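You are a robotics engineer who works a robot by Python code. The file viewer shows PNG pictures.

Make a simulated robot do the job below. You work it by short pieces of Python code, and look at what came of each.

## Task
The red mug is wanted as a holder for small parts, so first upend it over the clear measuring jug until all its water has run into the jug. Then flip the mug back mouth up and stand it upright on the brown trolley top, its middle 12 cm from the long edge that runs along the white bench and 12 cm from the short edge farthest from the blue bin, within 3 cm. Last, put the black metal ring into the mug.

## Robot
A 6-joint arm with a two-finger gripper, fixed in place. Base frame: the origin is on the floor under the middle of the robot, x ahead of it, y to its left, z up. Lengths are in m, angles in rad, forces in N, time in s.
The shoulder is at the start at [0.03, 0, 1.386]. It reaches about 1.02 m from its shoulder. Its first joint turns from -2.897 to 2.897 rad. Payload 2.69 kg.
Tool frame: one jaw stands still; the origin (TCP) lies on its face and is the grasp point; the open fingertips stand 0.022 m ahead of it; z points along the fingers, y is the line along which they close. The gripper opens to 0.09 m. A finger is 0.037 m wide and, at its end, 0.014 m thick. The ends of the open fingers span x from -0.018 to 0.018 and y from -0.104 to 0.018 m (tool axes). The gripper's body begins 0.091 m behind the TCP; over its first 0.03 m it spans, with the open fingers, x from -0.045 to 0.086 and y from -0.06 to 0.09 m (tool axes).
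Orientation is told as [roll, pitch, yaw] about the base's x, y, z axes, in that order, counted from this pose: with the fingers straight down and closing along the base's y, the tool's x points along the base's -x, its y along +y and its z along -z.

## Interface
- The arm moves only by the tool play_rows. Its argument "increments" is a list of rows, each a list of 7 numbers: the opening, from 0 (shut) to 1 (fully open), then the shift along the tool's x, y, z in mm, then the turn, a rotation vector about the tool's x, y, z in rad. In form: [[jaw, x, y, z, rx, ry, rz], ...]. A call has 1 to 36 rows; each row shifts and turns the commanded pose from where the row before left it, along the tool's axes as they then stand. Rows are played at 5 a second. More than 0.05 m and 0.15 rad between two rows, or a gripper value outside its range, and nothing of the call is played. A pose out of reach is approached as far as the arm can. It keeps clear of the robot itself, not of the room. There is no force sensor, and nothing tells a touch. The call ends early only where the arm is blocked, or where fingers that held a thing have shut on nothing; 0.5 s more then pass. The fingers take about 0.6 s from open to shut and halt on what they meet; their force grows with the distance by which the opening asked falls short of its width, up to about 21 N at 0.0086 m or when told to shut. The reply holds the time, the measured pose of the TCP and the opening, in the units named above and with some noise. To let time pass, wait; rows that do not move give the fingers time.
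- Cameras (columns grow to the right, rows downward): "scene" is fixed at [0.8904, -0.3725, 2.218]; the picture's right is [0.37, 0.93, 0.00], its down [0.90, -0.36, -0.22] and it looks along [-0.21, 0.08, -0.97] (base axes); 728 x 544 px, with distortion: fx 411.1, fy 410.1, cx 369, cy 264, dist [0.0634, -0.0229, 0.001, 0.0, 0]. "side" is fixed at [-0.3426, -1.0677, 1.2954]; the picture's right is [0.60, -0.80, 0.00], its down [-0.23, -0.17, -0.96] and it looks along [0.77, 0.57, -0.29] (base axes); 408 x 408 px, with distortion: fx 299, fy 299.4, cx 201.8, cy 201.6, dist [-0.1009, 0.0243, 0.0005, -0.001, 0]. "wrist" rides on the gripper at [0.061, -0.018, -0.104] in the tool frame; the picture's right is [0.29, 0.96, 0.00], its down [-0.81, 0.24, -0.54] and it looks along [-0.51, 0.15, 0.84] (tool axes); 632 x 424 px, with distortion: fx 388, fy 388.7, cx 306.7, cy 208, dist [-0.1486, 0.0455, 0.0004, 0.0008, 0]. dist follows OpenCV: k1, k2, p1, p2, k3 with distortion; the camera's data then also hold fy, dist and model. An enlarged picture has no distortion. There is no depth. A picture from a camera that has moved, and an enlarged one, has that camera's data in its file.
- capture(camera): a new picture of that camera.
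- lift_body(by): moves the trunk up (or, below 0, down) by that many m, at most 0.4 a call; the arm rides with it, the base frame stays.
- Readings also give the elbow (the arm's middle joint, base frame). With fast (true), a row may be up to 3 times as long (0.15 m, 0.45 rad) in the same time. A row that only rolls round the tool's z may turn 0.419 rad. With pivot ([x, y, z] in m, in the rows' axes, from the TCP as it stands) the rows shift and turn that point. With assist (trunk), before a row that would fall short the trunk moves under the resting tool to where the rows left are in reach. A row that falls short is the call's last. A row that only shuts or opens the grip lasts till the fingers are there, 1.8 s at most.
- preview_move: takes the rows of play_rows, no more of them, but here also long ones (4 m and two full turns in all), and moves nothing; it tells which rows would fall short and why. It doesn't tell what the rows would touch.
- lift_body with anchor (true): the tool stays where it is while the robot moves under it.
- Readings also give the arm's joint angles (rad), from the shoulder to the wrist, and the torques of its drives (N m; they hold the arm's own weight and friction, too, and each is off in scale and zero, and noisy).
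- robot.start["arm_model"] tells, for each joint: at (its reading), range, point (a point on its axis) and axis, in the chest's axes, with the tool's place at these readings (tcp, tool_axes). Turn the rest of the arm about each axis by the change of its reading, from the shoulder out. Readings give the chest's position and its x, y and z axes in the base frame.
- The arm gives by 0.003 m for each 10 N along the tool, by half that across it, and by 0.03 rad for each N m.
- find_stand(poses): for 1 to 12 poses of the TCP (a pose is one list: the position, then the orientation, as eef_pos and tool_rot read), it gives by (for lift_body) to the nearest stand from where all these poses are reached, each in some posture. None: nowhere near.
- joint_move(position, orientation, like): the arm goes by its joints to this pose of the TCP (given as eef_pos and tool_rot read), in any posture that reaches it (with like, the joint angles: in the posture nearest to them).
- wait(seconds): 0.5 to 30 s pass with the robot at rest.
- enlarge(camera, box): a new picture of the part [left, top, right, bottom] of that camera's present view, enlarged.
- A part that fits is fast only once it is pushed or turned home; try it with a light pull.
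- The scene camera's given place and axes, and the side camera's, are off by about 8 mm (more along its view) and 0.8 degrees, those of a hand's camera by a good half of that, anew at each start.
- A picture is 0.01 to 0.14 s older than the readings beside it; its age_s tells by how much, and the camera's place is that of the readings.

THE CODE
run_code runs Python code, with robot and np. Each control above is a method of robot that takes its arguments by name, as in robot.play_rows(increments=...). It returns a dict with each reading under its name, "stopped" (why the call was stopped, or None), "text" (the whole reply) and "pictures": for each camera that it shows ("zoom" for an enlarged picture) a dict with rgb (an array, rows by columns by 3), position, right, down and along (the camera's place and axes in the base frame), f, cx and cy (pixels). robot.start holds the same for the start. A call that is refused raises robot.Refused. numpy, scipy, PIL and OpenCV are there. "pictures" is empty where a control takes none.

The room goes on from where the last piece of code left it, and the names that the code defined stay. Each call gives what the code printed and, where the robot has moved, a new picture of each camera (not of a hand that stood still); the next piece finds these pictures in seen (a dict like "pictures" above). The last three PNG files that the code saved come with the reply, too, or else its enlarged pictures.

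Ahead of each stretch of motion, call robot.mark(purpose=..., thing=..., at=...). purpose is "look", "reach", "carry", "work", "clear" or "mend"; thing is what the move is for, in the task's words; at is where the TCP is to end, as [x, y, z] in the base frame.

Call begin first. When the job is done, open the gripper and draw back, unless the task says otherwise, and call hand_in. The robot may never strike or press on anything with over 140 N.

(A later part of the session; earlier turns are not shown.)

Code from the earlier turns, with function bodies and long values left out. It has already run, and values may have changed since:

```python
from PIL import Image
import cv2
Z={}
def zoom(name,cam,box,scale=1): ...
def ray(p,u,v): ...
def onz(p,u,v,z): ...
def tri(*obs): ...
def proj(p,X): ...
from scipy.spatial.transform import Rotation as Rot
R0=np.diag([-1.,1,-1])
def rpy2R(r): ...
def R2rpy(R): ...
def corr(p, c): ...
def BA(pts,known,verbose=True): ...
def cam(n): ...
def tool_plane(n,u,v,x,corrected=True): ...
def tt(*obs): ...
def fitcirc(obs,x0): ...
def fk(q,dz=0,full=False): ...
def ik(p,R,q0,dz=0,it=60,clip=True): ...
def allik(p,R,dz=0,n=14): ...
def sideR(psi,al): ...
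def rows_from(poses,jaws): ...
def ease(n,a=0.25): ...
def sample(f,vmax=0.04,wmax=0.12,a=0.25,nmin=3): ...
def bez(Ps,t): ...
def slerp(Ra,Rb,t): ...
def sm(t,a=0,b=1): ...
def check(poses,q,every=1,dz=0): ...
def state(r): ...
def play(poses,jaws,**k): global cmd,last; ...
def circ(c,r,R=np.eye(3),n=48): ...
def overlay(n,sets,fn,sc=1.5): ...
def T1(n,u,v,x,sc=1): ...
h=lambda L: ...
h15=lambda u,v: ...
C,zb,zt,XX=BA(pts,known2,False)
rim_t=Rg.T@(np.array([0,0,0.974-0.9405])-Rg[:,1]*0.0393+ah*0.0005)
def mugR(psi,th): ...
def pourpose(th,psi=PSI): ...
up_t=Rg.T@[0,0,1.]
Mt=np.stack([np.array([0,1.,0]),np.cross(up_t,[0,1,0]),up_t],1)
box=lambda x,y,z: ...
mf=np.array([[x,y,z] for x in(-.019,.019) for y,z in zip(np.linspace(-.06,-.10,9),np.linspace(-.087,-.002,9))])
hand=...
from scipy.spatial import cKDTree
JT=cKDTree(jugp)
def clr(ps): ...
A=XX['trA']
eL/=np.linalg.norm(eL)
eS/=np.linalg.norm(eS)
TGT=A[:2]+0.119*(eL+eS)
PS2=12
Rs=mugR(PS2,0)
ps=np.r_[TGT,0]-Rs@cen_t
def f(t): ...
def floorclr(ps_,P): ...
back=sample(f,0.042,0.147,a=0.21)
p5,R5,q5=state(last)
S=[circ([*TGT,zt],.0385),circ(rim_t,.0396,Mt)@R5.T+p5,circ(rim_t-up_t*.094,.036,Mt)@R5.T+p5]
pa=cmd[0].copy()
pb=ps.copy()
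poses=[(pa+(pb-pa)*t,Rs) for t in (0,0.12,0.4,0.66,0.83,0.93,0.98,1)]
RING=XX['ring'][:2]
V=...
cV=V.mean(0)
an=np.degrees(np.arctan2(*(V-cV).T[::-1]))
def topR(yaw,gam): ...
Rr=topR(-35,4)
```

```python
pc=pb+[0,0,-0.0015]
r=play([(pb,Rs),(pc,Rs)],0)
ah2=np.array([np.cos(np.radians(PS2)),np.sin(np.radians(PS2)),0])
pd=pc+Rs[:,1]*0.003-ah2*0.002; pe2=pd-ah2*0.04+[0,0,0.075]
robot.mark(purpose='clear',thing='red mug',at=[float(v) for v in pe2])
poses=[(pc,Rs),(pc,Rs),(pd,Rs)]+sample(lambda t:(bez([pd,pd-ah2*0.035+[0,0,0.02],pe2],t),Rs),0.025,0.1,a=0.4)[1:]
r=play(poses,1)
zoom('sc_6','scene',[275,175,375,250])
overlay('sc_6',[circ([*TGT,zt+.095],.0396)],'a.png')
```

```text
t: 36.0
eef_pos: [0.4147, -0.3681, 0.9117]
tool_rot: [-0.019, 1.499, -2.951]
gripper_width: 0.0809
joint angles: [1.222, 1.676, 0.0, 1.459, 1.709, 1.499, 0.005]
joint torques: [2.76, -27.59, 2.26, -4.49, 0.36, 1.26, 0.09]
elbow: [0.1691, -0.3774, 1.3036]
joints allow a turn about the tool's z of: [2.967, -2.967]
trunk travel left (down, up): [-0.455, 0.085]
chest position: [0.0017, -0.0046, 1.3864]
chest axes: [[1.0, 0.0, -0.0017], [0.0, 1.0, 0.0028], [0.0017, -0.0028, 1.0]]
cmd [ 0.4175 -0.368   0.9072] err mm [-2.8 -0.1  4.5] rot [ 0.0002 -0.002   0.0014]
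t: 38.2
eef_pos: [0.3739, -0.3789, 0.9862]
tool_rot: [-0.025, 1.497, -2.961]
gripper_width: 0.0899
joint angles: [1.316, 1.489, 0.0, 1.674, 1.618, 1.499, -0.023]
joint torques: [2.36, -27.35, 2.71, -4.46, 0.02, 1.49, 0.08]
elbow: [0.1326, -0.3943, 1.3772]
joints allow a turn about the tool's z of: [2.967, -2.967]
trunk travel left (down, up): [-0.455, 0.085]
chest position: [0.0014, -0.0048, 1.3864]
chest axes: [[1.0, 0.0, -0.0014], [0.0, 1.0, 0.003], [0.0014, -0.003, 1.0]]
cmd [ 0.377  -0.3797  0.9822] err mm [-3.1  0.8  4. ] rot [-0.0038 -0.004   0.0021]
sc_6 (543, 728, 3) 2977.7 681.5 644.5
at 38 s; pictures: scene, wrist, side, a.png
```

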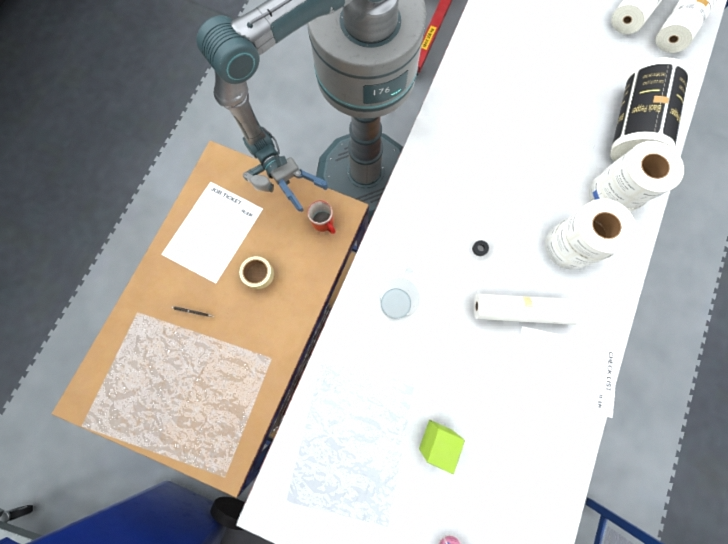

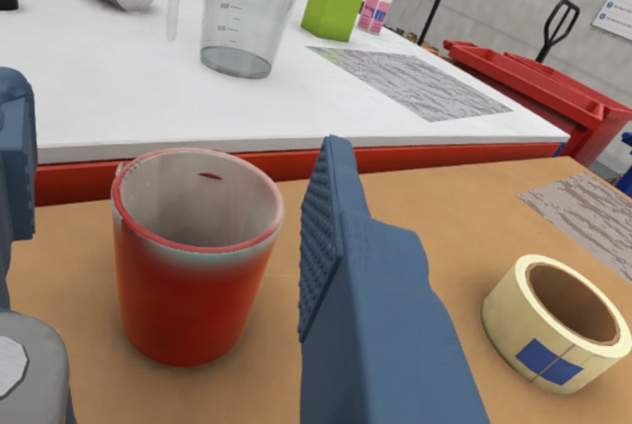

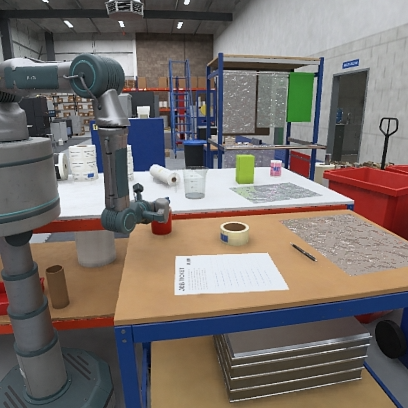

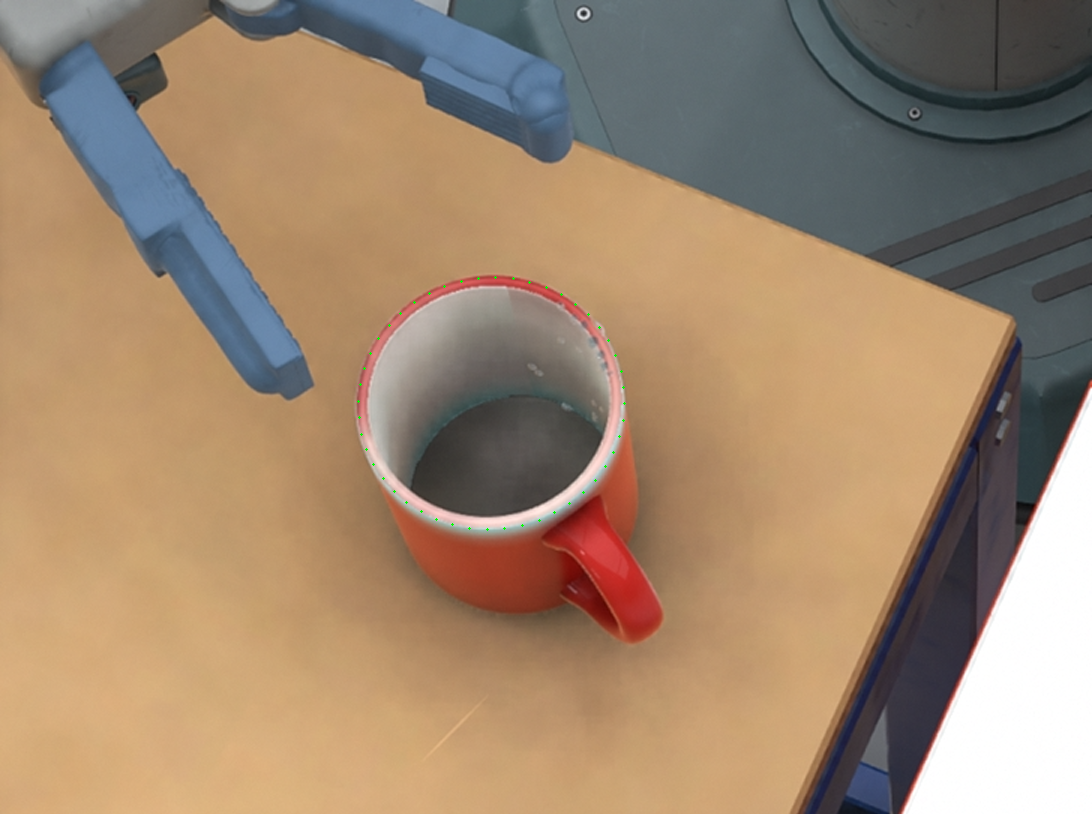

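```python
zoom('wr_10','wrist',[60,120,350,380])
p6,R6,q6=state(last)
Rr=topR(-39.4,4); yh=np.r_[Rr[:2,1],0]; yh/=np.linalg.norm(yh)
tip=np.r_[RING,zb+0.002]+yh*0.0285; pr=tip-Rr[:,2]*0.022; ppre=pr+yh*0.004+[0,0,0.05]
def f(t):
    return bez([p6,p6+[0.03,0.03,0.11],ppre+[-0.06,-0.08,0.13],ppre],t),slerp(R6,Rr,np.clip((t-0.02)/0.9,0,1))
poses=sample(f,0.045,0.14,a=0.22)
check(poses,q6,2)
hand2=np.vstack([hand,box((-.03,.035),(.05,.12),(-.17,-.08))])
MT=cKDTree(np.vstack([circ([*TGT,z],.04) for z in np.linspace(.85,.945,8)]+[[[TGT[0]+.07,TGT[1]+.02,.935]]]))
print(len(poses)); print(np.round([JT.query(hand2@R.T+p)[0].min() for p,R in poses],3)); print(np.round([MT.query(hand2@R.T+p)[0].min() for p,R in poses],3)); print(floorclr(poses,hand2))
jaws=[1-0.22*sm(i/(len(poses)-2),0.4,0.75) for i in range(len(poses)-1)]
print(robot.preview_move(increments=rows_from(poses,jaws))['text'])
```

```text
wr_10 (421, 632, 3) 580.8 484.2 140.9
0 [ 0.3739 -0.3789  0.9862] z [ 0.98  0.2  -0.07] q [ 1.32  1.49  1.67  1.62  1.5  -0.01] dq 0.01 err 0.0
2 [ 0.3771 -0.3753  0.9955] z [ 0.97  0.22 -0.08] q [ 1.31  1.46  1.69  1.61  1.49 -0.02] dq 0.02 err 0.0
4 [ 0.3886 -0.3602  1.0145] z [ 0.93  0.33 -0.14] q [ 1.27  1.38  1.72  1.53  1.43 -0.1 ] dq 0.05 err 0.0
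6 [ 0.4141 -0.3237  1.036 ] z [ 0.86  0.45 -0.25] q [ 1.18  1.27  1.79  1.46  1.33 -0.21] dq 0.06 err 0.0
8 [ 0.4487 -0.2721  1.0509] z [ 0.75  0.54 -0.38] q [ 1.03  1.16  1.87  1.44  1.2  -0.32] dq 0.08 err 0.0
10 [ 0.4895 -0.2102  1.0585] z [ 0.63  0.59 -0.51] q [ 0.85  1.07  1.93  1.46  1.04 -0.41] dq 0.1 err 0.0
12 [ 0.534  -0.1423  1.059 ] z [ 0.49  0.58 -0.65] q [ 0.63  1.    1.94  1.47  0.87 -0.43] dq 0.11 err 0.0
14 [ 0.5797 -0.0724  1.0525] z [ 0.36  0.52 -0.77] q [ 0.4   0.97  1.88  1.41  0.69 -0.35] dq 0.11 err 0.0
16 [ 0.6239 -0.0049  1.0389] z [ 0.24  0.42 -0.87] q [ 0.19  0.99  1.74  1.15  0.53 -0.1 ] dq 0.16 err 0.0
18 [0.6642 0.0562 1.0184] z [ 0.14  0.28 -0.95] q [0.02 1.07 1.53 0.65 0.49 0.35] dq 0.27 err 0.0
20 [0.6974 0.1055 0.9917] z [ 0.06  0.12 -0.99] q [-0.12  1.2   1.27  0.2   0.6   0.72] dq 0.2 err 0.0
22 [0.7197 0.1375 0.9626] z [ 0.04  0.05 -1.  ] q [-0.18  1.33  1.05  0.07  0.71  0.82] dq 0.1 err 0.0
24 [0.7257 0.1456 0.9512] z [ 0.04  0.05 -1.  ] q [-0.19  1.37  0.99  0.07  0.73  0.83] dq 0.01 err 0.0
25
[0.349 0.348 0.344 0.338 0.326 0.308 0.286 0.262 0.238 0.214 0.189 0.158 0.129 0.109 0.104 0.114 0.115 0.12  0.125 0.14  0.162 0.177 0.19  0.196 0.197]
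[0.022 0.024 0.03  0.038 0.049 0.063 0.07  0.075 0.076 0.083 0.094 0.109 0.132 0.162 0.196 0.23  0.266 0.296 0.322 0.348 0.371 0.389 0.406 0.414 0.416]
[0.09  0.093 0.1   0.107 0.118 0.13  0.141 0.144 0.146 0.148 0.149 0.145 0.12  0.12  0.119 0.118 0.116 0.113 0.11  0.102 0.089 0.076 0.061 0.051 0.049]
every row is in reach
at 38 s; pictures: scene, wrist, side, 082_zoom.png
```

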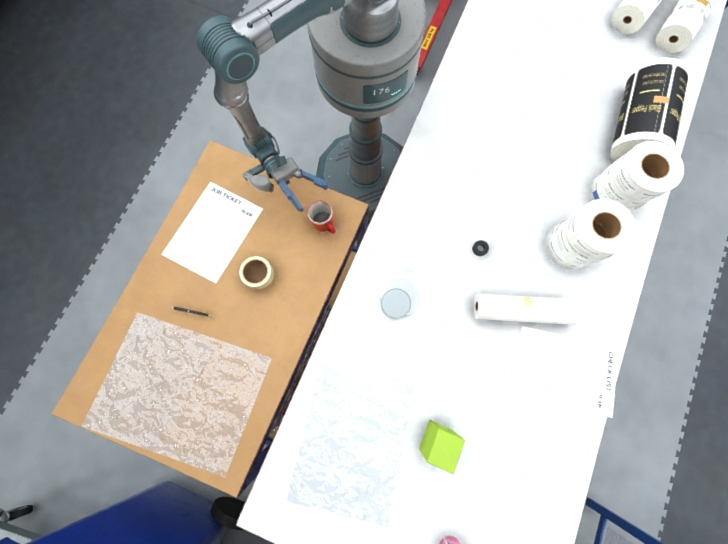

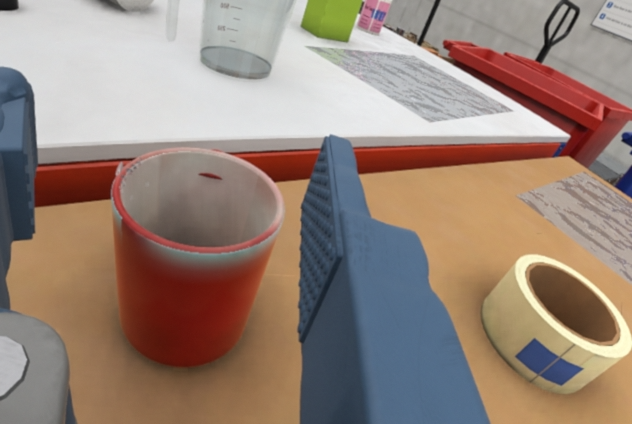

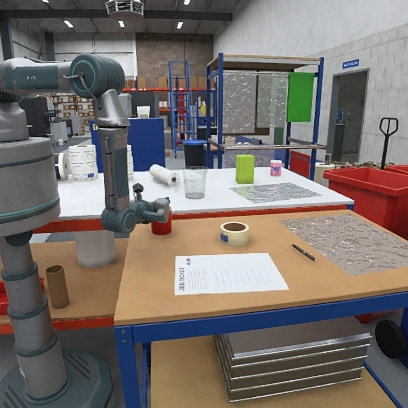

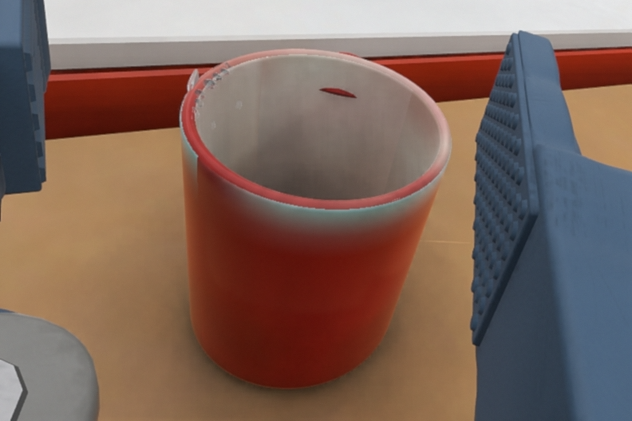

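```python
poses=sample(f,0.04,0.125,a=0.24); jaws=[1-0.22*sm(i/(len(poses)-2),0.45,0.65) for i in range(len(poses)-1)]
robot.mark(purpose='reach',thing='black metal ring',at=[float(v) for v in pr])
r=play(poses,jaws)
p7,R7,q7=state(last)
zoom('wr_11','wrist',[0,0,632,424]); zoom('si_7','side',[110,145,170,205]); zoom('sc_7','scene',[435,200,535,275])
fing=np.array([[x,0,z] for x in(-.018,.018) for z in np.linspace(-.04,.022,8)])@R7.T+p7
S=[circ(XX['ring'],.0257),circ([*RING,zb],.0257),fing]
overlay('wr_11',S,'a.png',2);overlay('si_7',S,'b.png',2);overlay('sc_7',S,'c.png')
```

```text
t: 44.5
eef_pos: [0.7259, 0.1462, 0.9485]
tool_rot: [0.064, -0.001, -0.689]
gripper_width: 0.0712
joint angles: [-0.194, 1.361, 0.0, 1.012, 0.061, 0.714, 0.838]
joint torques: [2.3, -34.67, 1.99, -10.41, 0.25, -0.35, 0.11]
elbow: [0.424, 0.0779, 1.4325]
joints allow a turn about the tool's z of: [2.094, -3.84]
trunk travel left (down, up): [-0.455, 0.085]
chest position: [0.0072, 0.0004, 1.3859]
chest axes: [[1.0, 0.0, -0.0043], [0.0, 1.0, -0.0007], [0.0043, 0.0007, 1.0]]
cmd [0.7257 0.1456 0.9512] err mm [ 0.2  0.6 -2.7] rot [ 0.0058 -0.0011  0.0013]
wr_11 (421, 632, 3) 342.3 306.9 206.8
si_7 (408, 408, 3) 1994.3 619.9 383.5
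sc_7 (543, 728, 3) 2974.5 -469.0 463.3
at 45 s; pictures: scene, wrist, side, a.png, b.png, c.png
```

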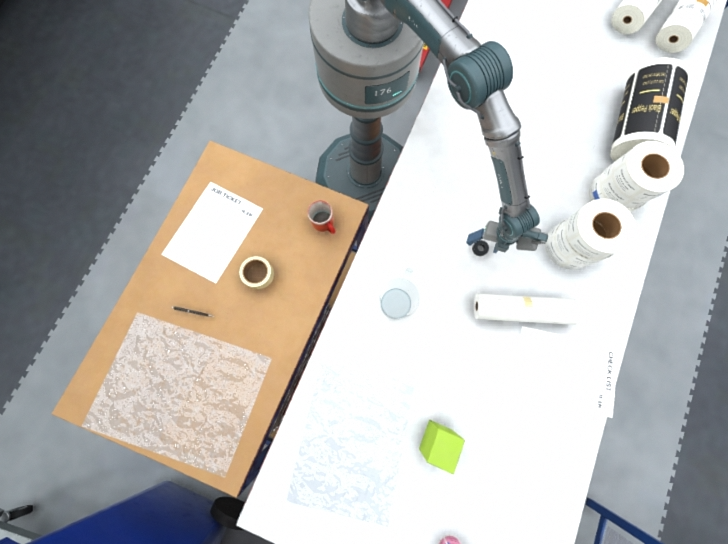

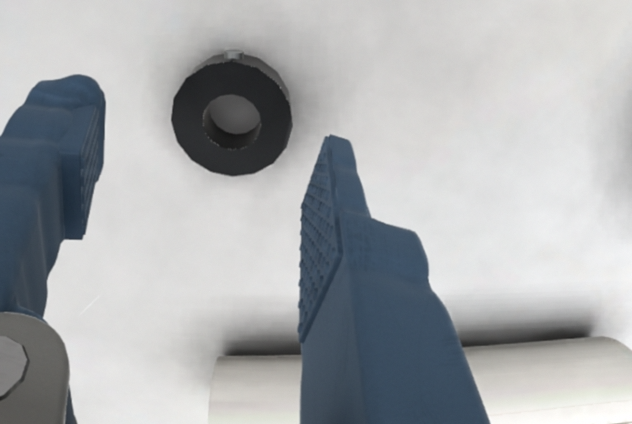

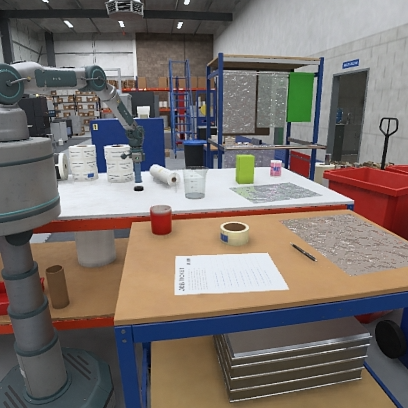

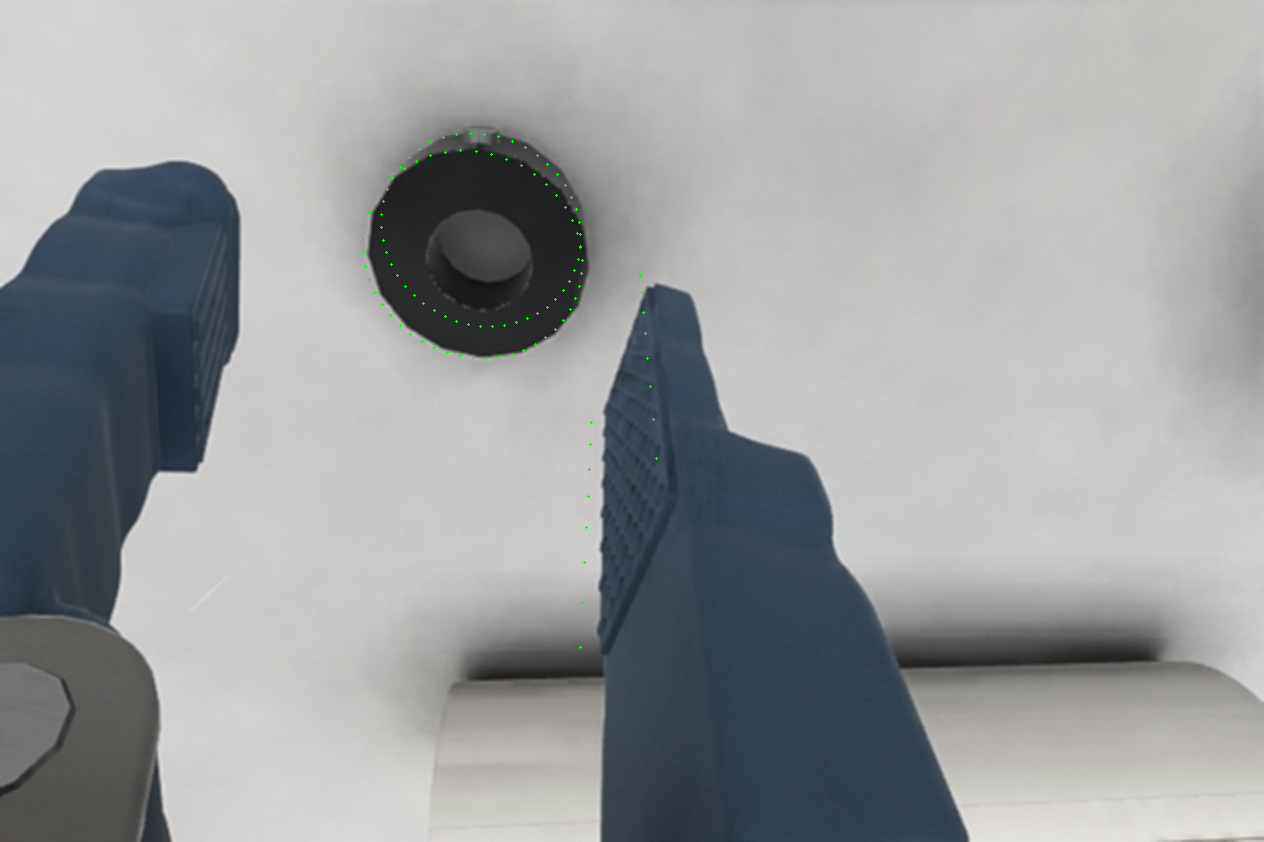

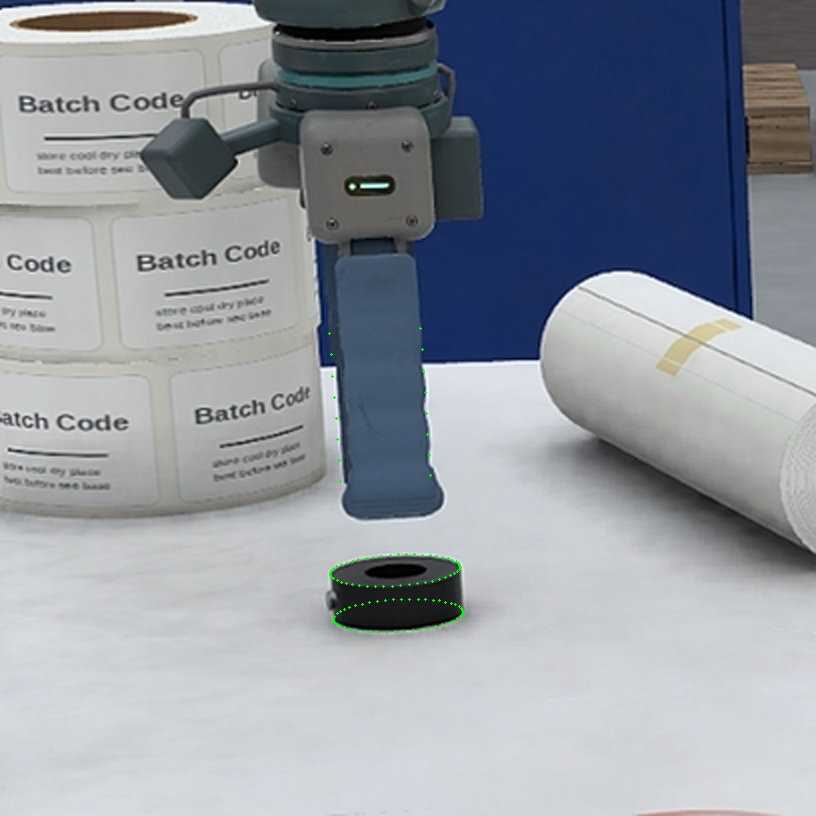

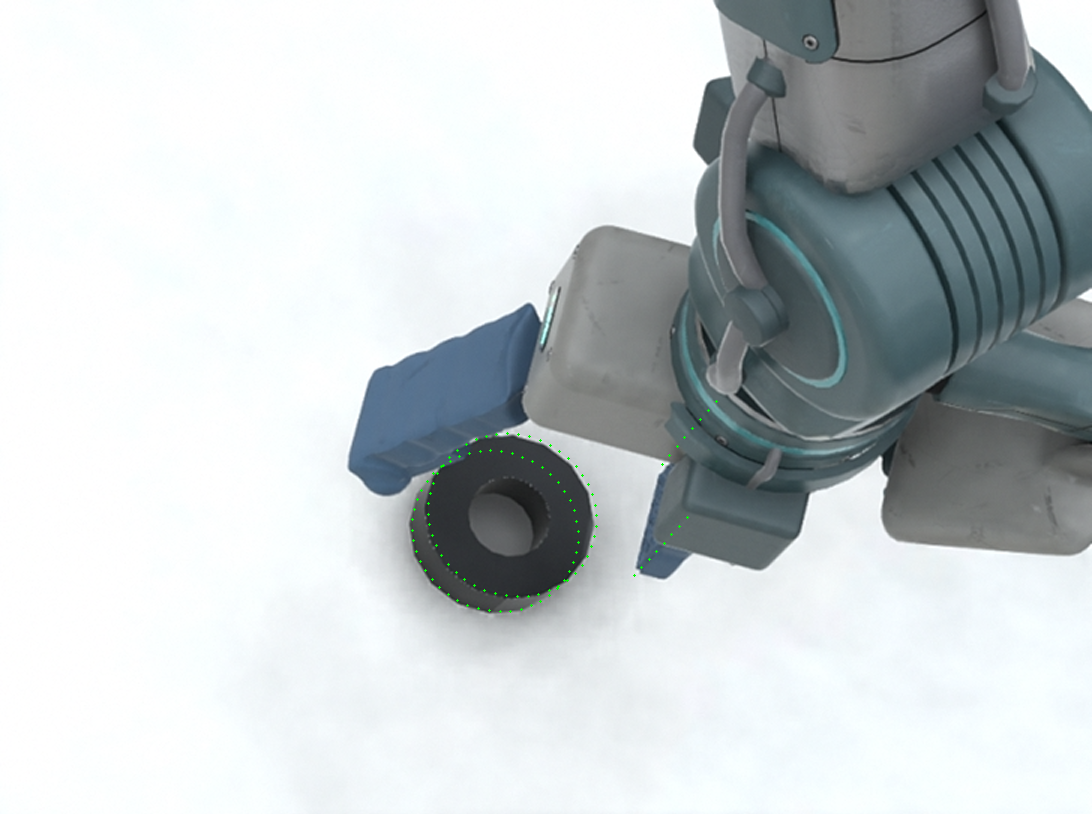

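```python
tip=np.r_[RING,zb+0.002]+yh*0.0275+Rr[:,0]*0.0005; pr=tip-Rr[:,2]*0.022
poses=sample(lambda t:(bez([p7,pr+yh*0.004+[0,0,0.012],pr],t),slerp(R7,Rr,t)),0.015,0.1,a=0.45); n=len(poses)-1
poses+=[poses[-1]]*3
r=play(poses,[0.78]*n+[0.6,0,0])
p8,R8,q8=state(last)
zoom('wr_12','wrist',[60,30,420,270]); zoom('si_8','side',[115,155,163,203]); zoom('sc_8','scene',[445,215,525,275])
```

```text
t: 47.1
eef_pos: [0.7224, 0.1405, 0.901]
tool_rot: [0.071, -0.002, -0.683]
gripper_width: 0.0512
joint angles: [-0.187, 1.454, 0.0, 0.953, 0.073, 0.675, 0.812]
joint torques: [2.16, -32.85, 1.73, -10.07, 0.04, -0.35, 0.11]
elbow: [0.4313, 0.074, 1.3908]
joints allow a turn about the tool's z of: [2.094, -3.84]
trunk travel left (down, up): [-0.455, 0.085]
chest position: [0.0068, 0.0004, 1.3859]
chest axes: [[1.0, -0.0001, -0.0041], [0.0001, 1.0, -0.0007], [0.0041, 0.0007, 1.0]]
cmd [0.7221 0.1421 0.9012] err mm [ 0.3 -1.6 -0.2] rot [-0.0012 -0.0017 -0.0048]
wr_12 (421, 632, 3) 627.5 438.8 314.5
si_8 (408, 408, 3) 2495.6 731.9 394.1
sc_8 (543, 728, 3) 3719.1 -679.0 443.3
at 47 s; pictures: scene, wrist, side, 091_zoom.png, 092_zoom.png, 093_zoom.png
```

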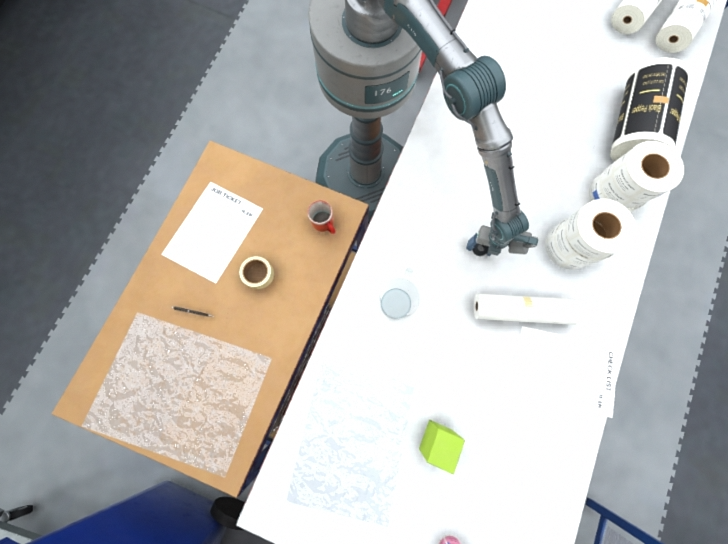

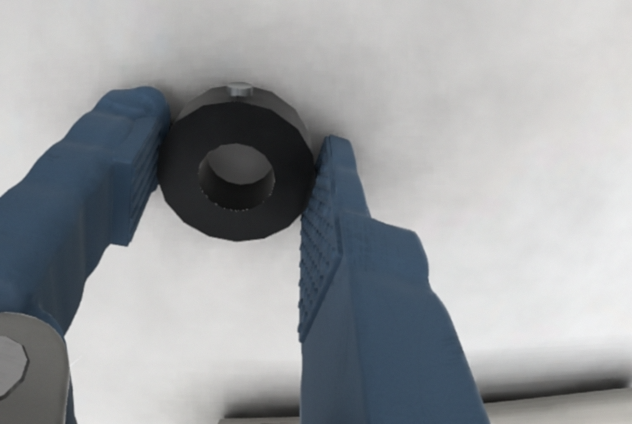

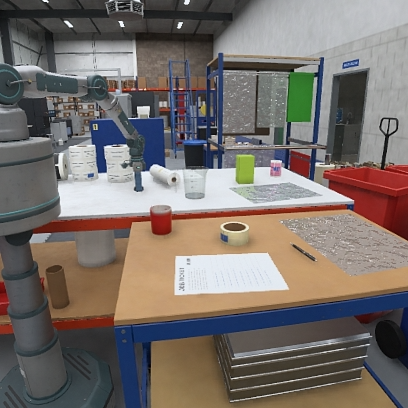

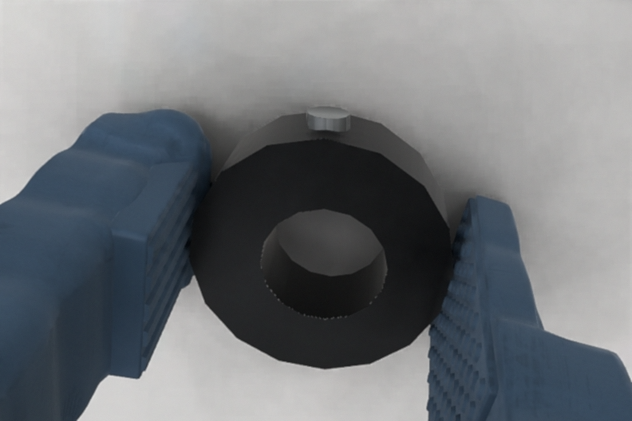

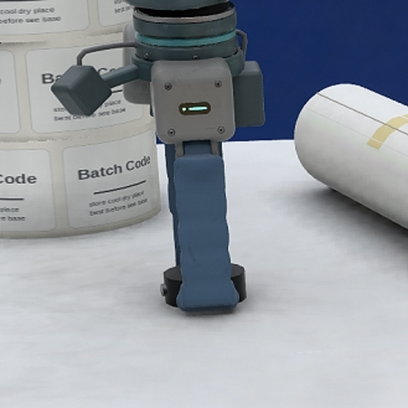

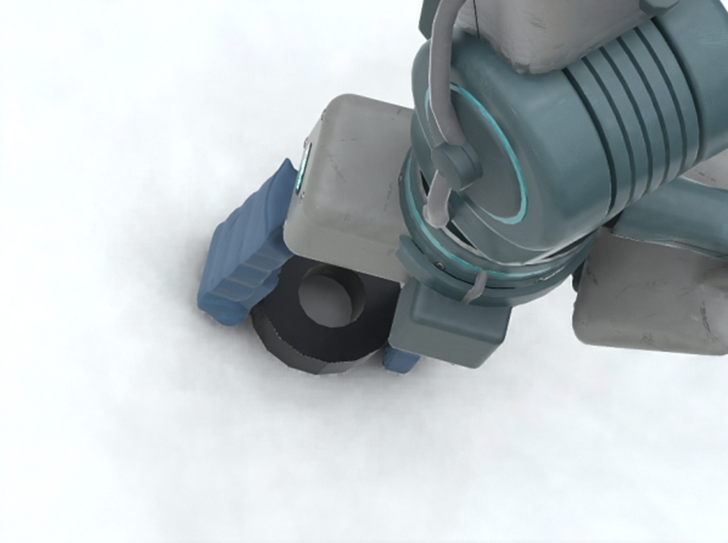

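```python
mr,e=fitcirc([('sc_6',[h15(*a) for a in [(356,402),(490,275),(626,402),(490,530),(395,315),(570,298)]]),('wr_10',[(180,118),(300,48),(451,145),(330,209),(240,188),(400,80)])],[*TGT,.943,.04]); print(mr,e)
ring_t=R8.T@(onz(cam('wr_12'),323,262,XX['ring'][2])-[0,0,0.009]-p8); print('ring in tool',ring_t)
ring_t[1]=-0.026
Rm=topR(-50,4)
pm=np.r_[mr[:2],0]-Rm@ring_t; pm[2]=p8[2]+(mr[2]-zb)+0.001
ph=pm+[0,0,0.02]; print(pm)
f=lambda t:(bez([p8,p8+[0,0,0.14],(p8+ph)/2+[0,0,0.085],ph+[0.01,0.015,0.08],ph],t),slerp(R8,Rm,sm(t,.1,.9)))
poses=sample(f,0.04,0.1,a=0.3); check(poses,q8,3)
mf2=np.array([[x,y,z] for x in(-.02,0,.02) for y,z in zip(np.linspace(-.06,-.07,9),np.linspace(-.087,.016,9))])
hand3=np.vstack([hand2[len(mf):],mf2,circ(ring_t+[0,0,.01],.028)])
cj=np.round([JT.query(hand3@R.T+p)[0].min() for p,R in poses],3); cm=np.round([MT.query(hand3@R.T+p)[0].min() for p,R in poses],3); print(cj,cm); assert cj.min()>.05 and cm.min()>.015
robot.mark(purpose='carry',thing='black metal ring',at=[float(v) for v in pm])
r=play(poses,0)
p9,R9,q9=state(last)
zoom('wr_13','wrist',[60,0,420,270]); zoom('si_9','side',[130,175,195,240]); zoom('sc_9','scene',[275,170,375,245])
S=[circ(mr[:3],.0396),circ([*(p9+R9@ring_t)[:2],mr[2]],.0257),circ(p9+R9@ring_t+[0,0,.009],.0257)]
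overlay('wr_13',S,'a.png',2);overlay('si_9',S,'b.png',2);overlay('sc_9',S,'c.png')
```

```text
[ 0.41   -0.3287  0.9451  0.0397] [ 1.1 -0.1 -0.2  0.9  0.5 -0.5  0.7  0.7 -0.9 -1.  -0.3 -1.4]
ring in tool [ 0.002  -0.0262  0.0121]
[ 0.4305 -0.3142  0.9699]
0 [0.7224 0.1405 0.901 ] z [ 0.05  0.05 -1.  ] q [-0.18  1.48  0.91  0.07  0.7   0.82] dq 0.04 err 0.0
3 [0.7199 0.1366 0.929 ] z [ 0.05  0.05 -1.  ] q [-0.18  1.4   0.99  0.07  0.69  0.81] dq 0.05 err 0.0
6 [0.6811 0.0761 0.9927] z [ 0.05  0.05 -1.  ] q [-0.1   1.17  1.34  0.09  0.59  0.72] dq 0.13 err 0.0
9 [ 0.619  -0.0207  1.023 ] z [ 0.05  0.05 -1.  ] q [0.06 1.   1.64 0.12 0.46 0.58] dq 0.09 err 0.0
12 [ 0.555  -0.1204  1.0356] z [ 0.05  0.05 -1.  ] q [0.25 0.91 1.82 0.16 0.37 0.39] dq 0.07 err 0.0
15 [ 0.4907 -0.2207  1.0359] z [ 0.05  0.05 -1.  ] q [0.48 0.88 1.91 0.2  0.33 0.18] dq 0.08 err 0.0
18 [ 0.4393 -0.3006  1.0126] z [ 0.05  0.04 -1.  ] q [ 0.67  0.94  1.89  0.23  0.31 -0.01] dq 0.05 err 0.0
21 [ 0.4305 -0.3142  0.9899] z [ 0.05  0.04 -1.  ] q [ 0.7   0.99  1.86  0.24  0.29 -0.06] dq 0.0 err 0.0
[0.195 0.195 0.195 0.192 0.182 0.163 0.142 0.124 0.116 0.112 0.108 0.105 0.112 0.118 0.128 0.143 0.163 0.176 0.185 0.188 0.188 0.188] [0.441 0.441 0.44  0.436 0.423 0.398 0.366 0.33  0.294 0.258 0.222 0.188 0.155 0.126 0.096 0.074 0.061 0.054 0.044 0.033 0.025 0.023]
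t: 52.3
eef_pos: [0.4289, -0.3138, 0.9885]
tool_rot: [0.067, -0.001, -0.87]
gripper_width: 0.0512
joint angles: [0.696, 0.983, 0.0, 1.883, 0.255, 0.269, -0.072]
joint torques: [2.34, -29.18, 2.65, -6.72, 0.2, -0.18, 0.07]
elbow: [0.3078, -0.2302, 1.5815]
joints allow a turn about the tool's z of: [2.967, -2.967]
trunk travel left (down, up): [-0.455, 0.085]
chest position: [0.0042, -0.0024, 1.386]
chest axes: [[1.0, 0.0, -0.003], [0.0, 1.0, 0.002], [0.003, -0.002, 1.0]]
cmd [ 0.4305 -0.3142  0.9899] err mm [-1.6  0.4 -1.4] rot [ 0.0028 -0.0008 -0.0027]
wr_13 (421, 632, 3) 553.4 425.1 327.2
si_9 (408, 408, 3) 1861.5 450.1 166.8
sc_9 (543, 728, 3) 2974.5 681.2 680.0
at 52 s; pictures: scene, wrist, side, a.png, b.png, c.png
```

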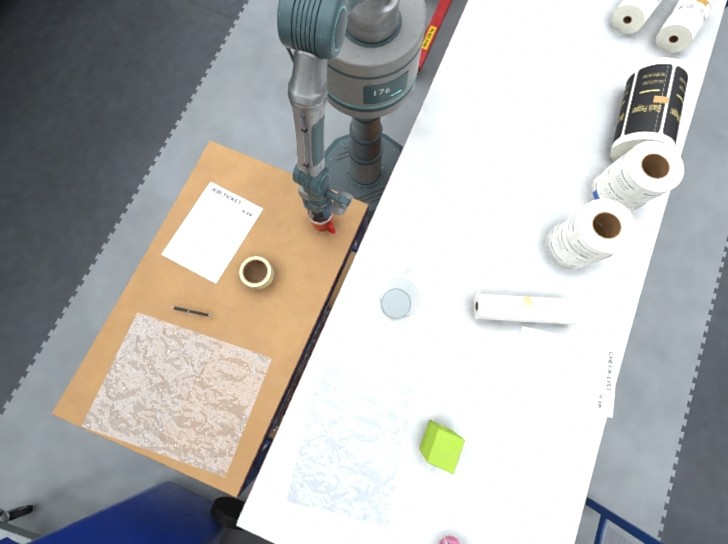

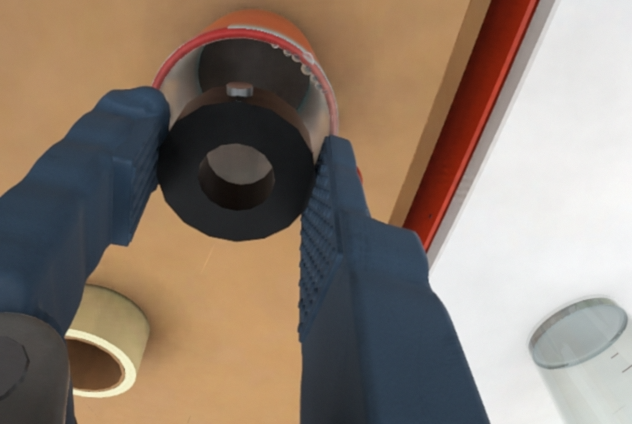

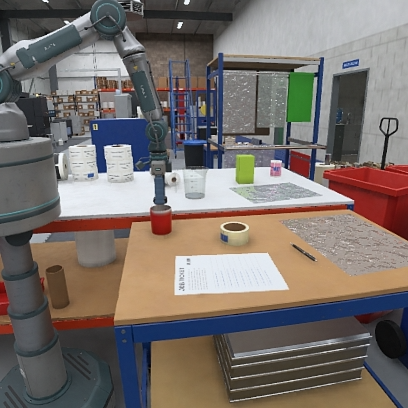

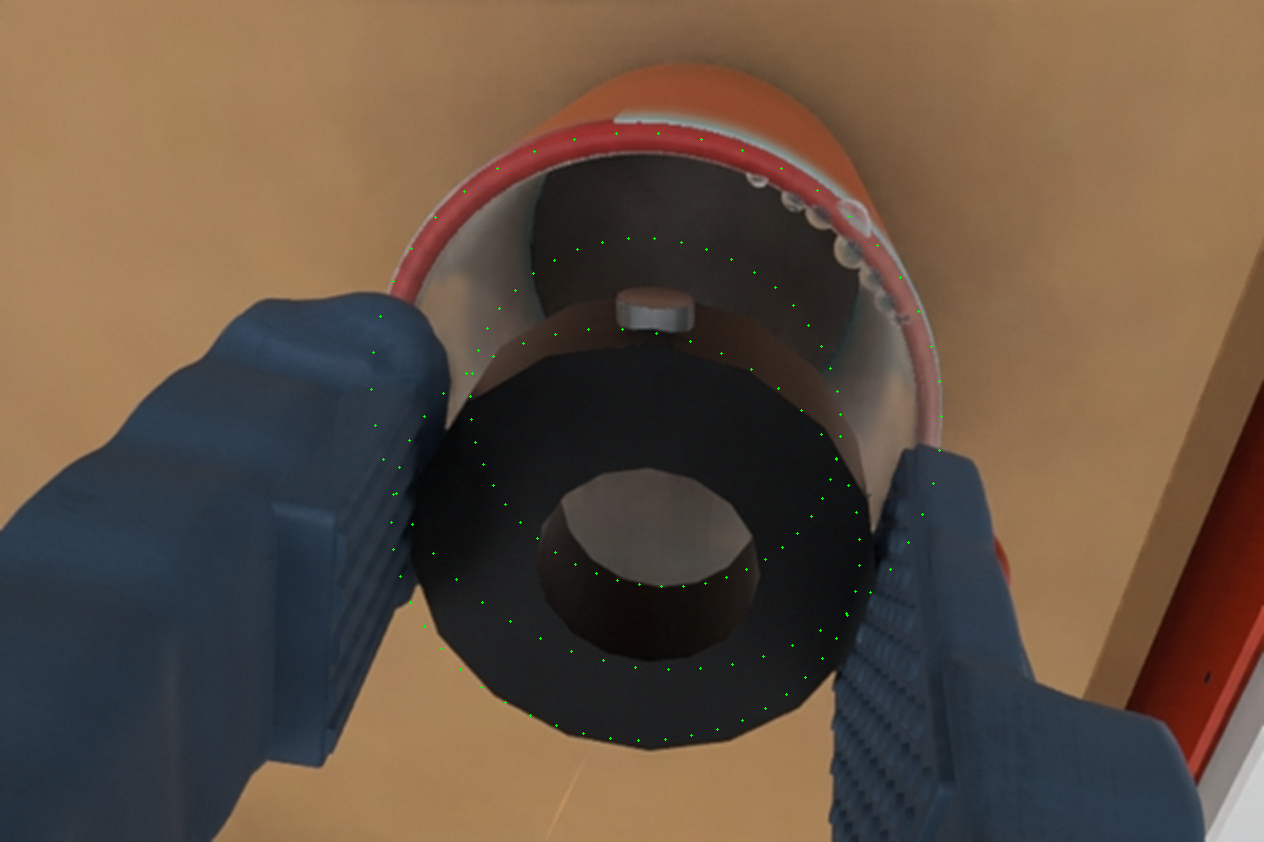

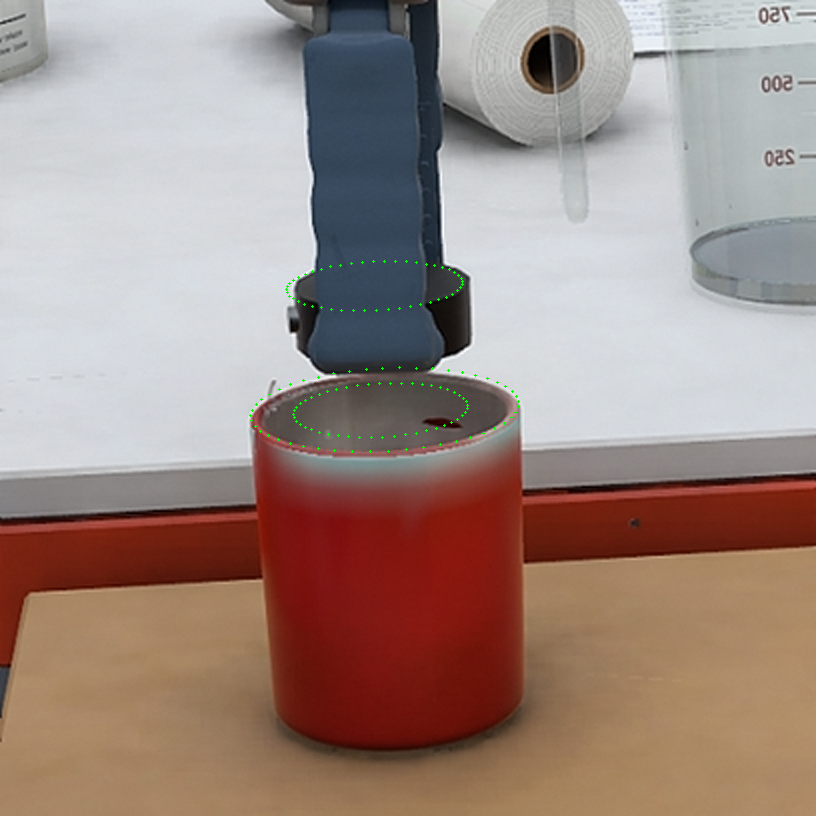

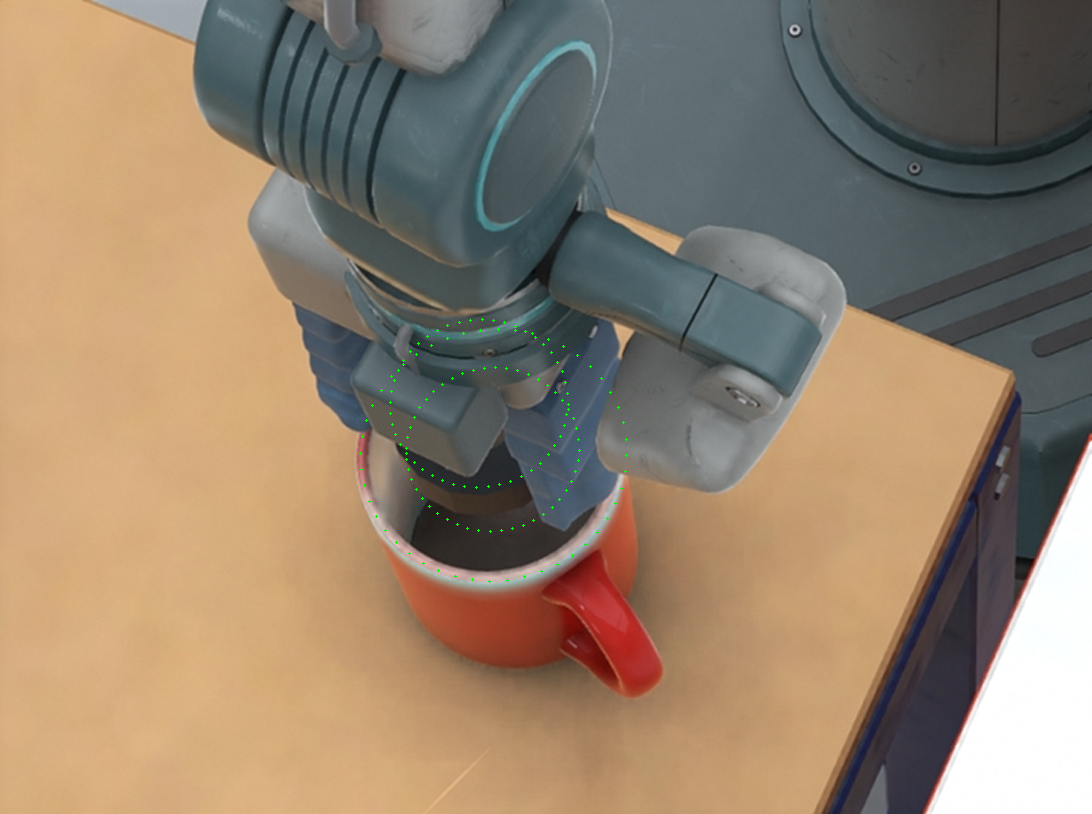

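```python
pf=pm-Rm[:,0]*0.0005; pf[2]=p9[2]-0.0205
poses=[(p9+(pf-p9)*t,R9) for t in (0,.15,.5,.8,.95,1)]
r=play(poses,0)
p10,R10,q10=state(last)
pu=p10+[-0.03,0.0,0.12]
robot.mark(purpose='clear',thing='black metal ring',at=[float(v) for v in pu])
poses=[(p10,R10)]*3+sample(lambda t:(bez([p10,p10+[0,0,.07],pu],t),R10),0.035,0.1,a=0.4)[1:]
n=len(poses)-1
r=play(poses,[0.66,0.66]+list(np.minimum(1,np.linspace(0.66,1.2,n-2))))
zoom('wr_14','wrist',[100,0,460,270]); zoom('si_10','side',[120,150,220,250]); zoom('sc_10','scene',[285,185,365,245])
```

```text
t: 53.5
eef_pos: [0.432, -0.3138, 0.9686]
tool_rot: [0.067, 0.001, -0.87]
gripper_width: 0.0512
joint angles: [0.695, 1.033, 0.0, 1.852, 0.274, 0.25, -0.091]
joint torques: [1.78, -30.07, 2.68, -6.55, 0.12, -0.16, 0.07]
elbow: [0.3113, -0.237, 1.5579]
joints allow a turn about the tool's z of: [3.142, -2.967]
trunk travel left (down, up): [-0.455, 0.085]
chest position: [0.0043, -0.0025, 1.3859]
chest axes: [[1.0, 0.0, -0.0031], [0.0, 1.0, 0.0021], [0.0031, -0.0021, 1.0]]
cmd [ 0.4308 -0.3145  0.968 ] err mm [1.2 0.7 0.6] rot [-0.      0.002   0.0001]
t: 56.0
eef_pos: [0.4001, -0.3143, 1.0884]
tool_rot: [0.068, 0.0, -0.876]
gripper_width: 0.0888
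joint angles: [0.737, 0.737, 0.0, 2.019, 0.183, 0.38, -0.031]
joint torques: [2.64, -25.57, 2.36, -7.21, 0.1, -0.07, 0.05]
elbow: [0.2536, -0.201, 1.662]
joints allow a turn about the tool's z of: [2.967, -2.967]
trunk travel left (down, up): [-0.455, 0.085]
chest position: [0.0038, -0.0022, 1.3859]
chest axes: [[1.0, 0.0, -0.0026], [0.0, 1.0, 0.0019], [0.0026, -0.0019, 1.0]]
cmd [ 0.402  -0.3138  1.0886] err mm [-1.9 -0.5 -0.2] rot [-0.001  -0.0014  0.0059]
wr_14 (421, 632, 3) 561.9 360.6 327.3
si_10 (408, 408, 3) 1209.3 334.1 210.6
sc_10 (543, 728, 3) 3714.1 760.4 714.2
at 56 s; pictures: scene, wrist, side, 102_zoom.png, 103_zoom.png, 104_zoom.png
```

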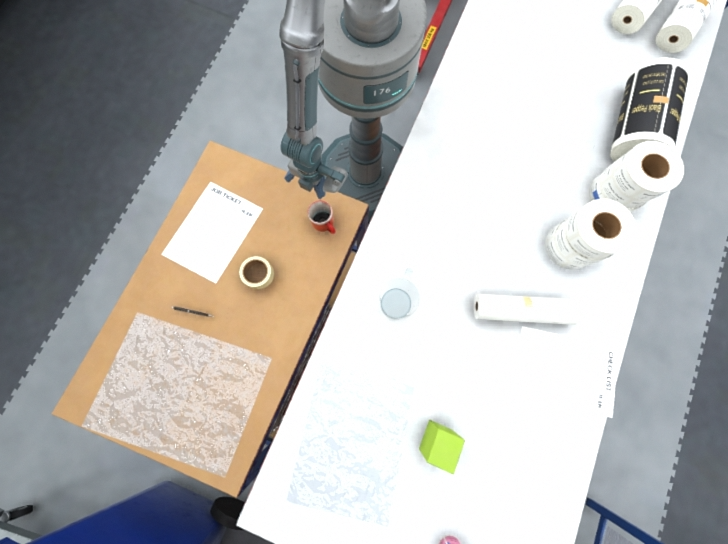

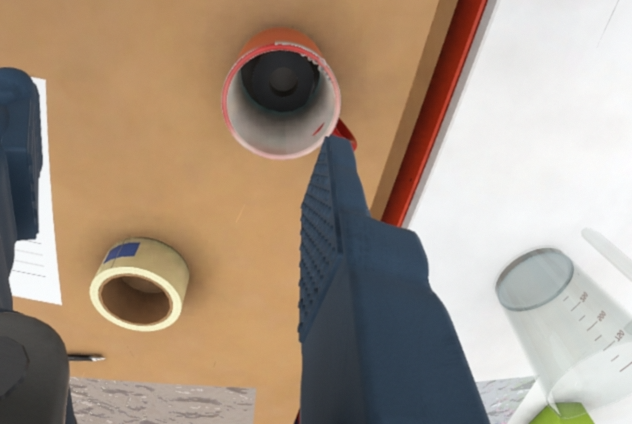

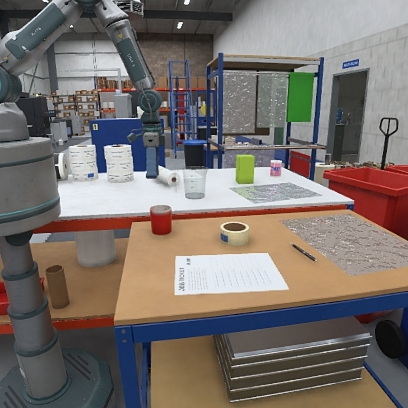

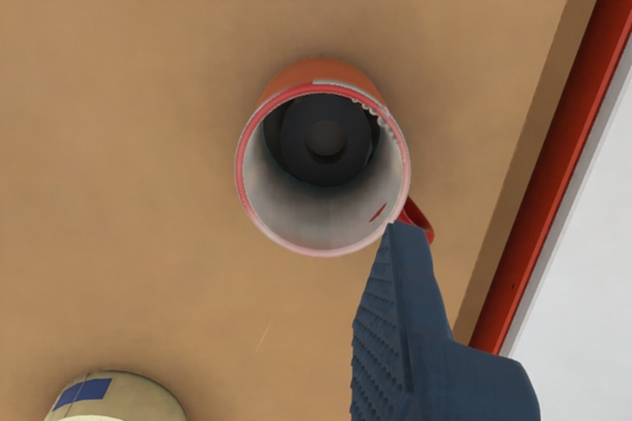

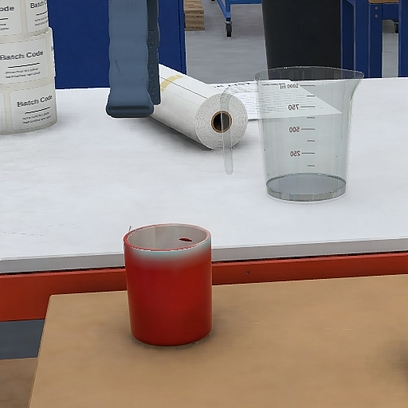

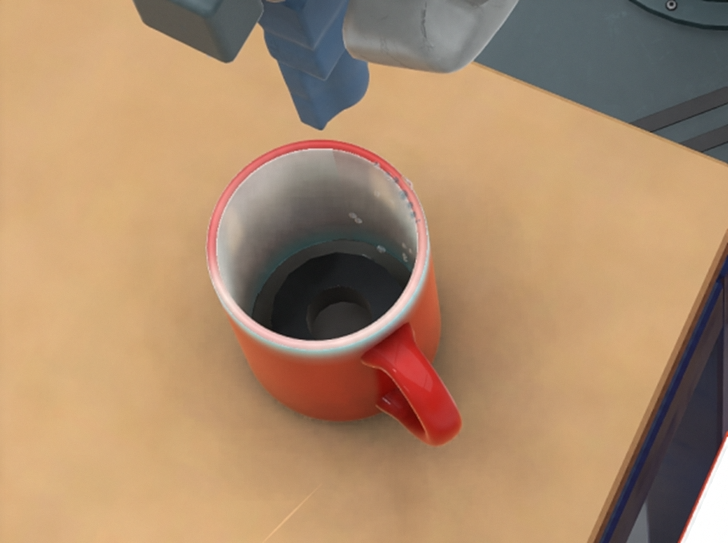

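```python
X,e=tri((cam('sc_10'),318,246),(cam('si_10'),167,237)); print(X,e)
d=X[:2]-A[:2]; print('from long edge',d@eS,'from short edge',d@eL)
zoom('sc_11','scene',[335,245,465,342]); zoom('si_11','side',[160,155,235,230]); zoom('wr_15','wrist',[400,190,632,424])
```

```text
[ 0.4098 -0.3297  0.9429] [0.00028062405200310147, 0.0002806240520030692]
from long edge 0.11901906916978167 from short edge 0.11904439087795356
sc_11 (543, 728, 3) 2300.8 191.2 106.5
si_11 (408, 408, 3) 1619.5 227.0 253.5
wr_15 (421, 632, 3) 621.5 37.5 31.9
at 56 s; pictures: 106_zoom.png, 107_zoom.png, 108_zoom.png
```

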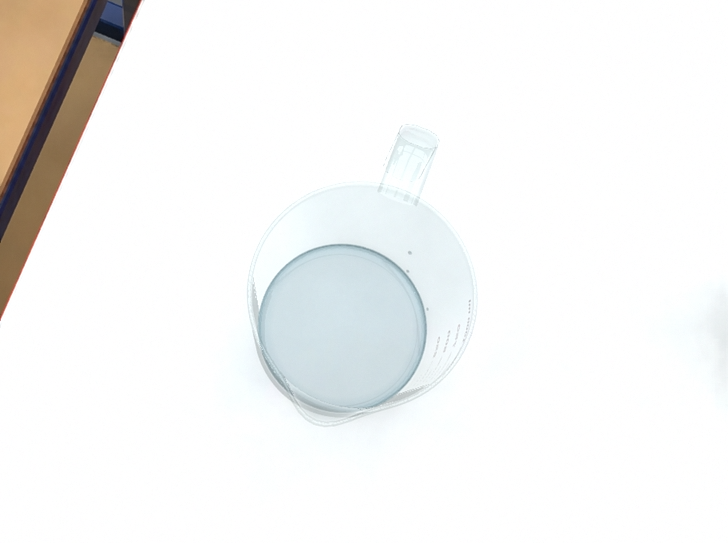

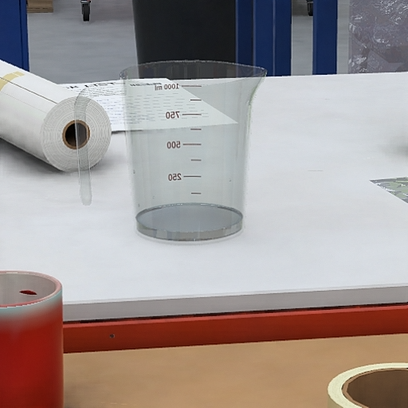

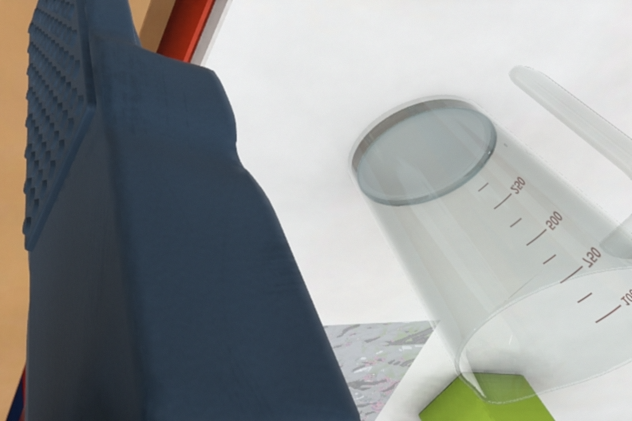

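Request:
hand_in()

```text
Handed in.
```

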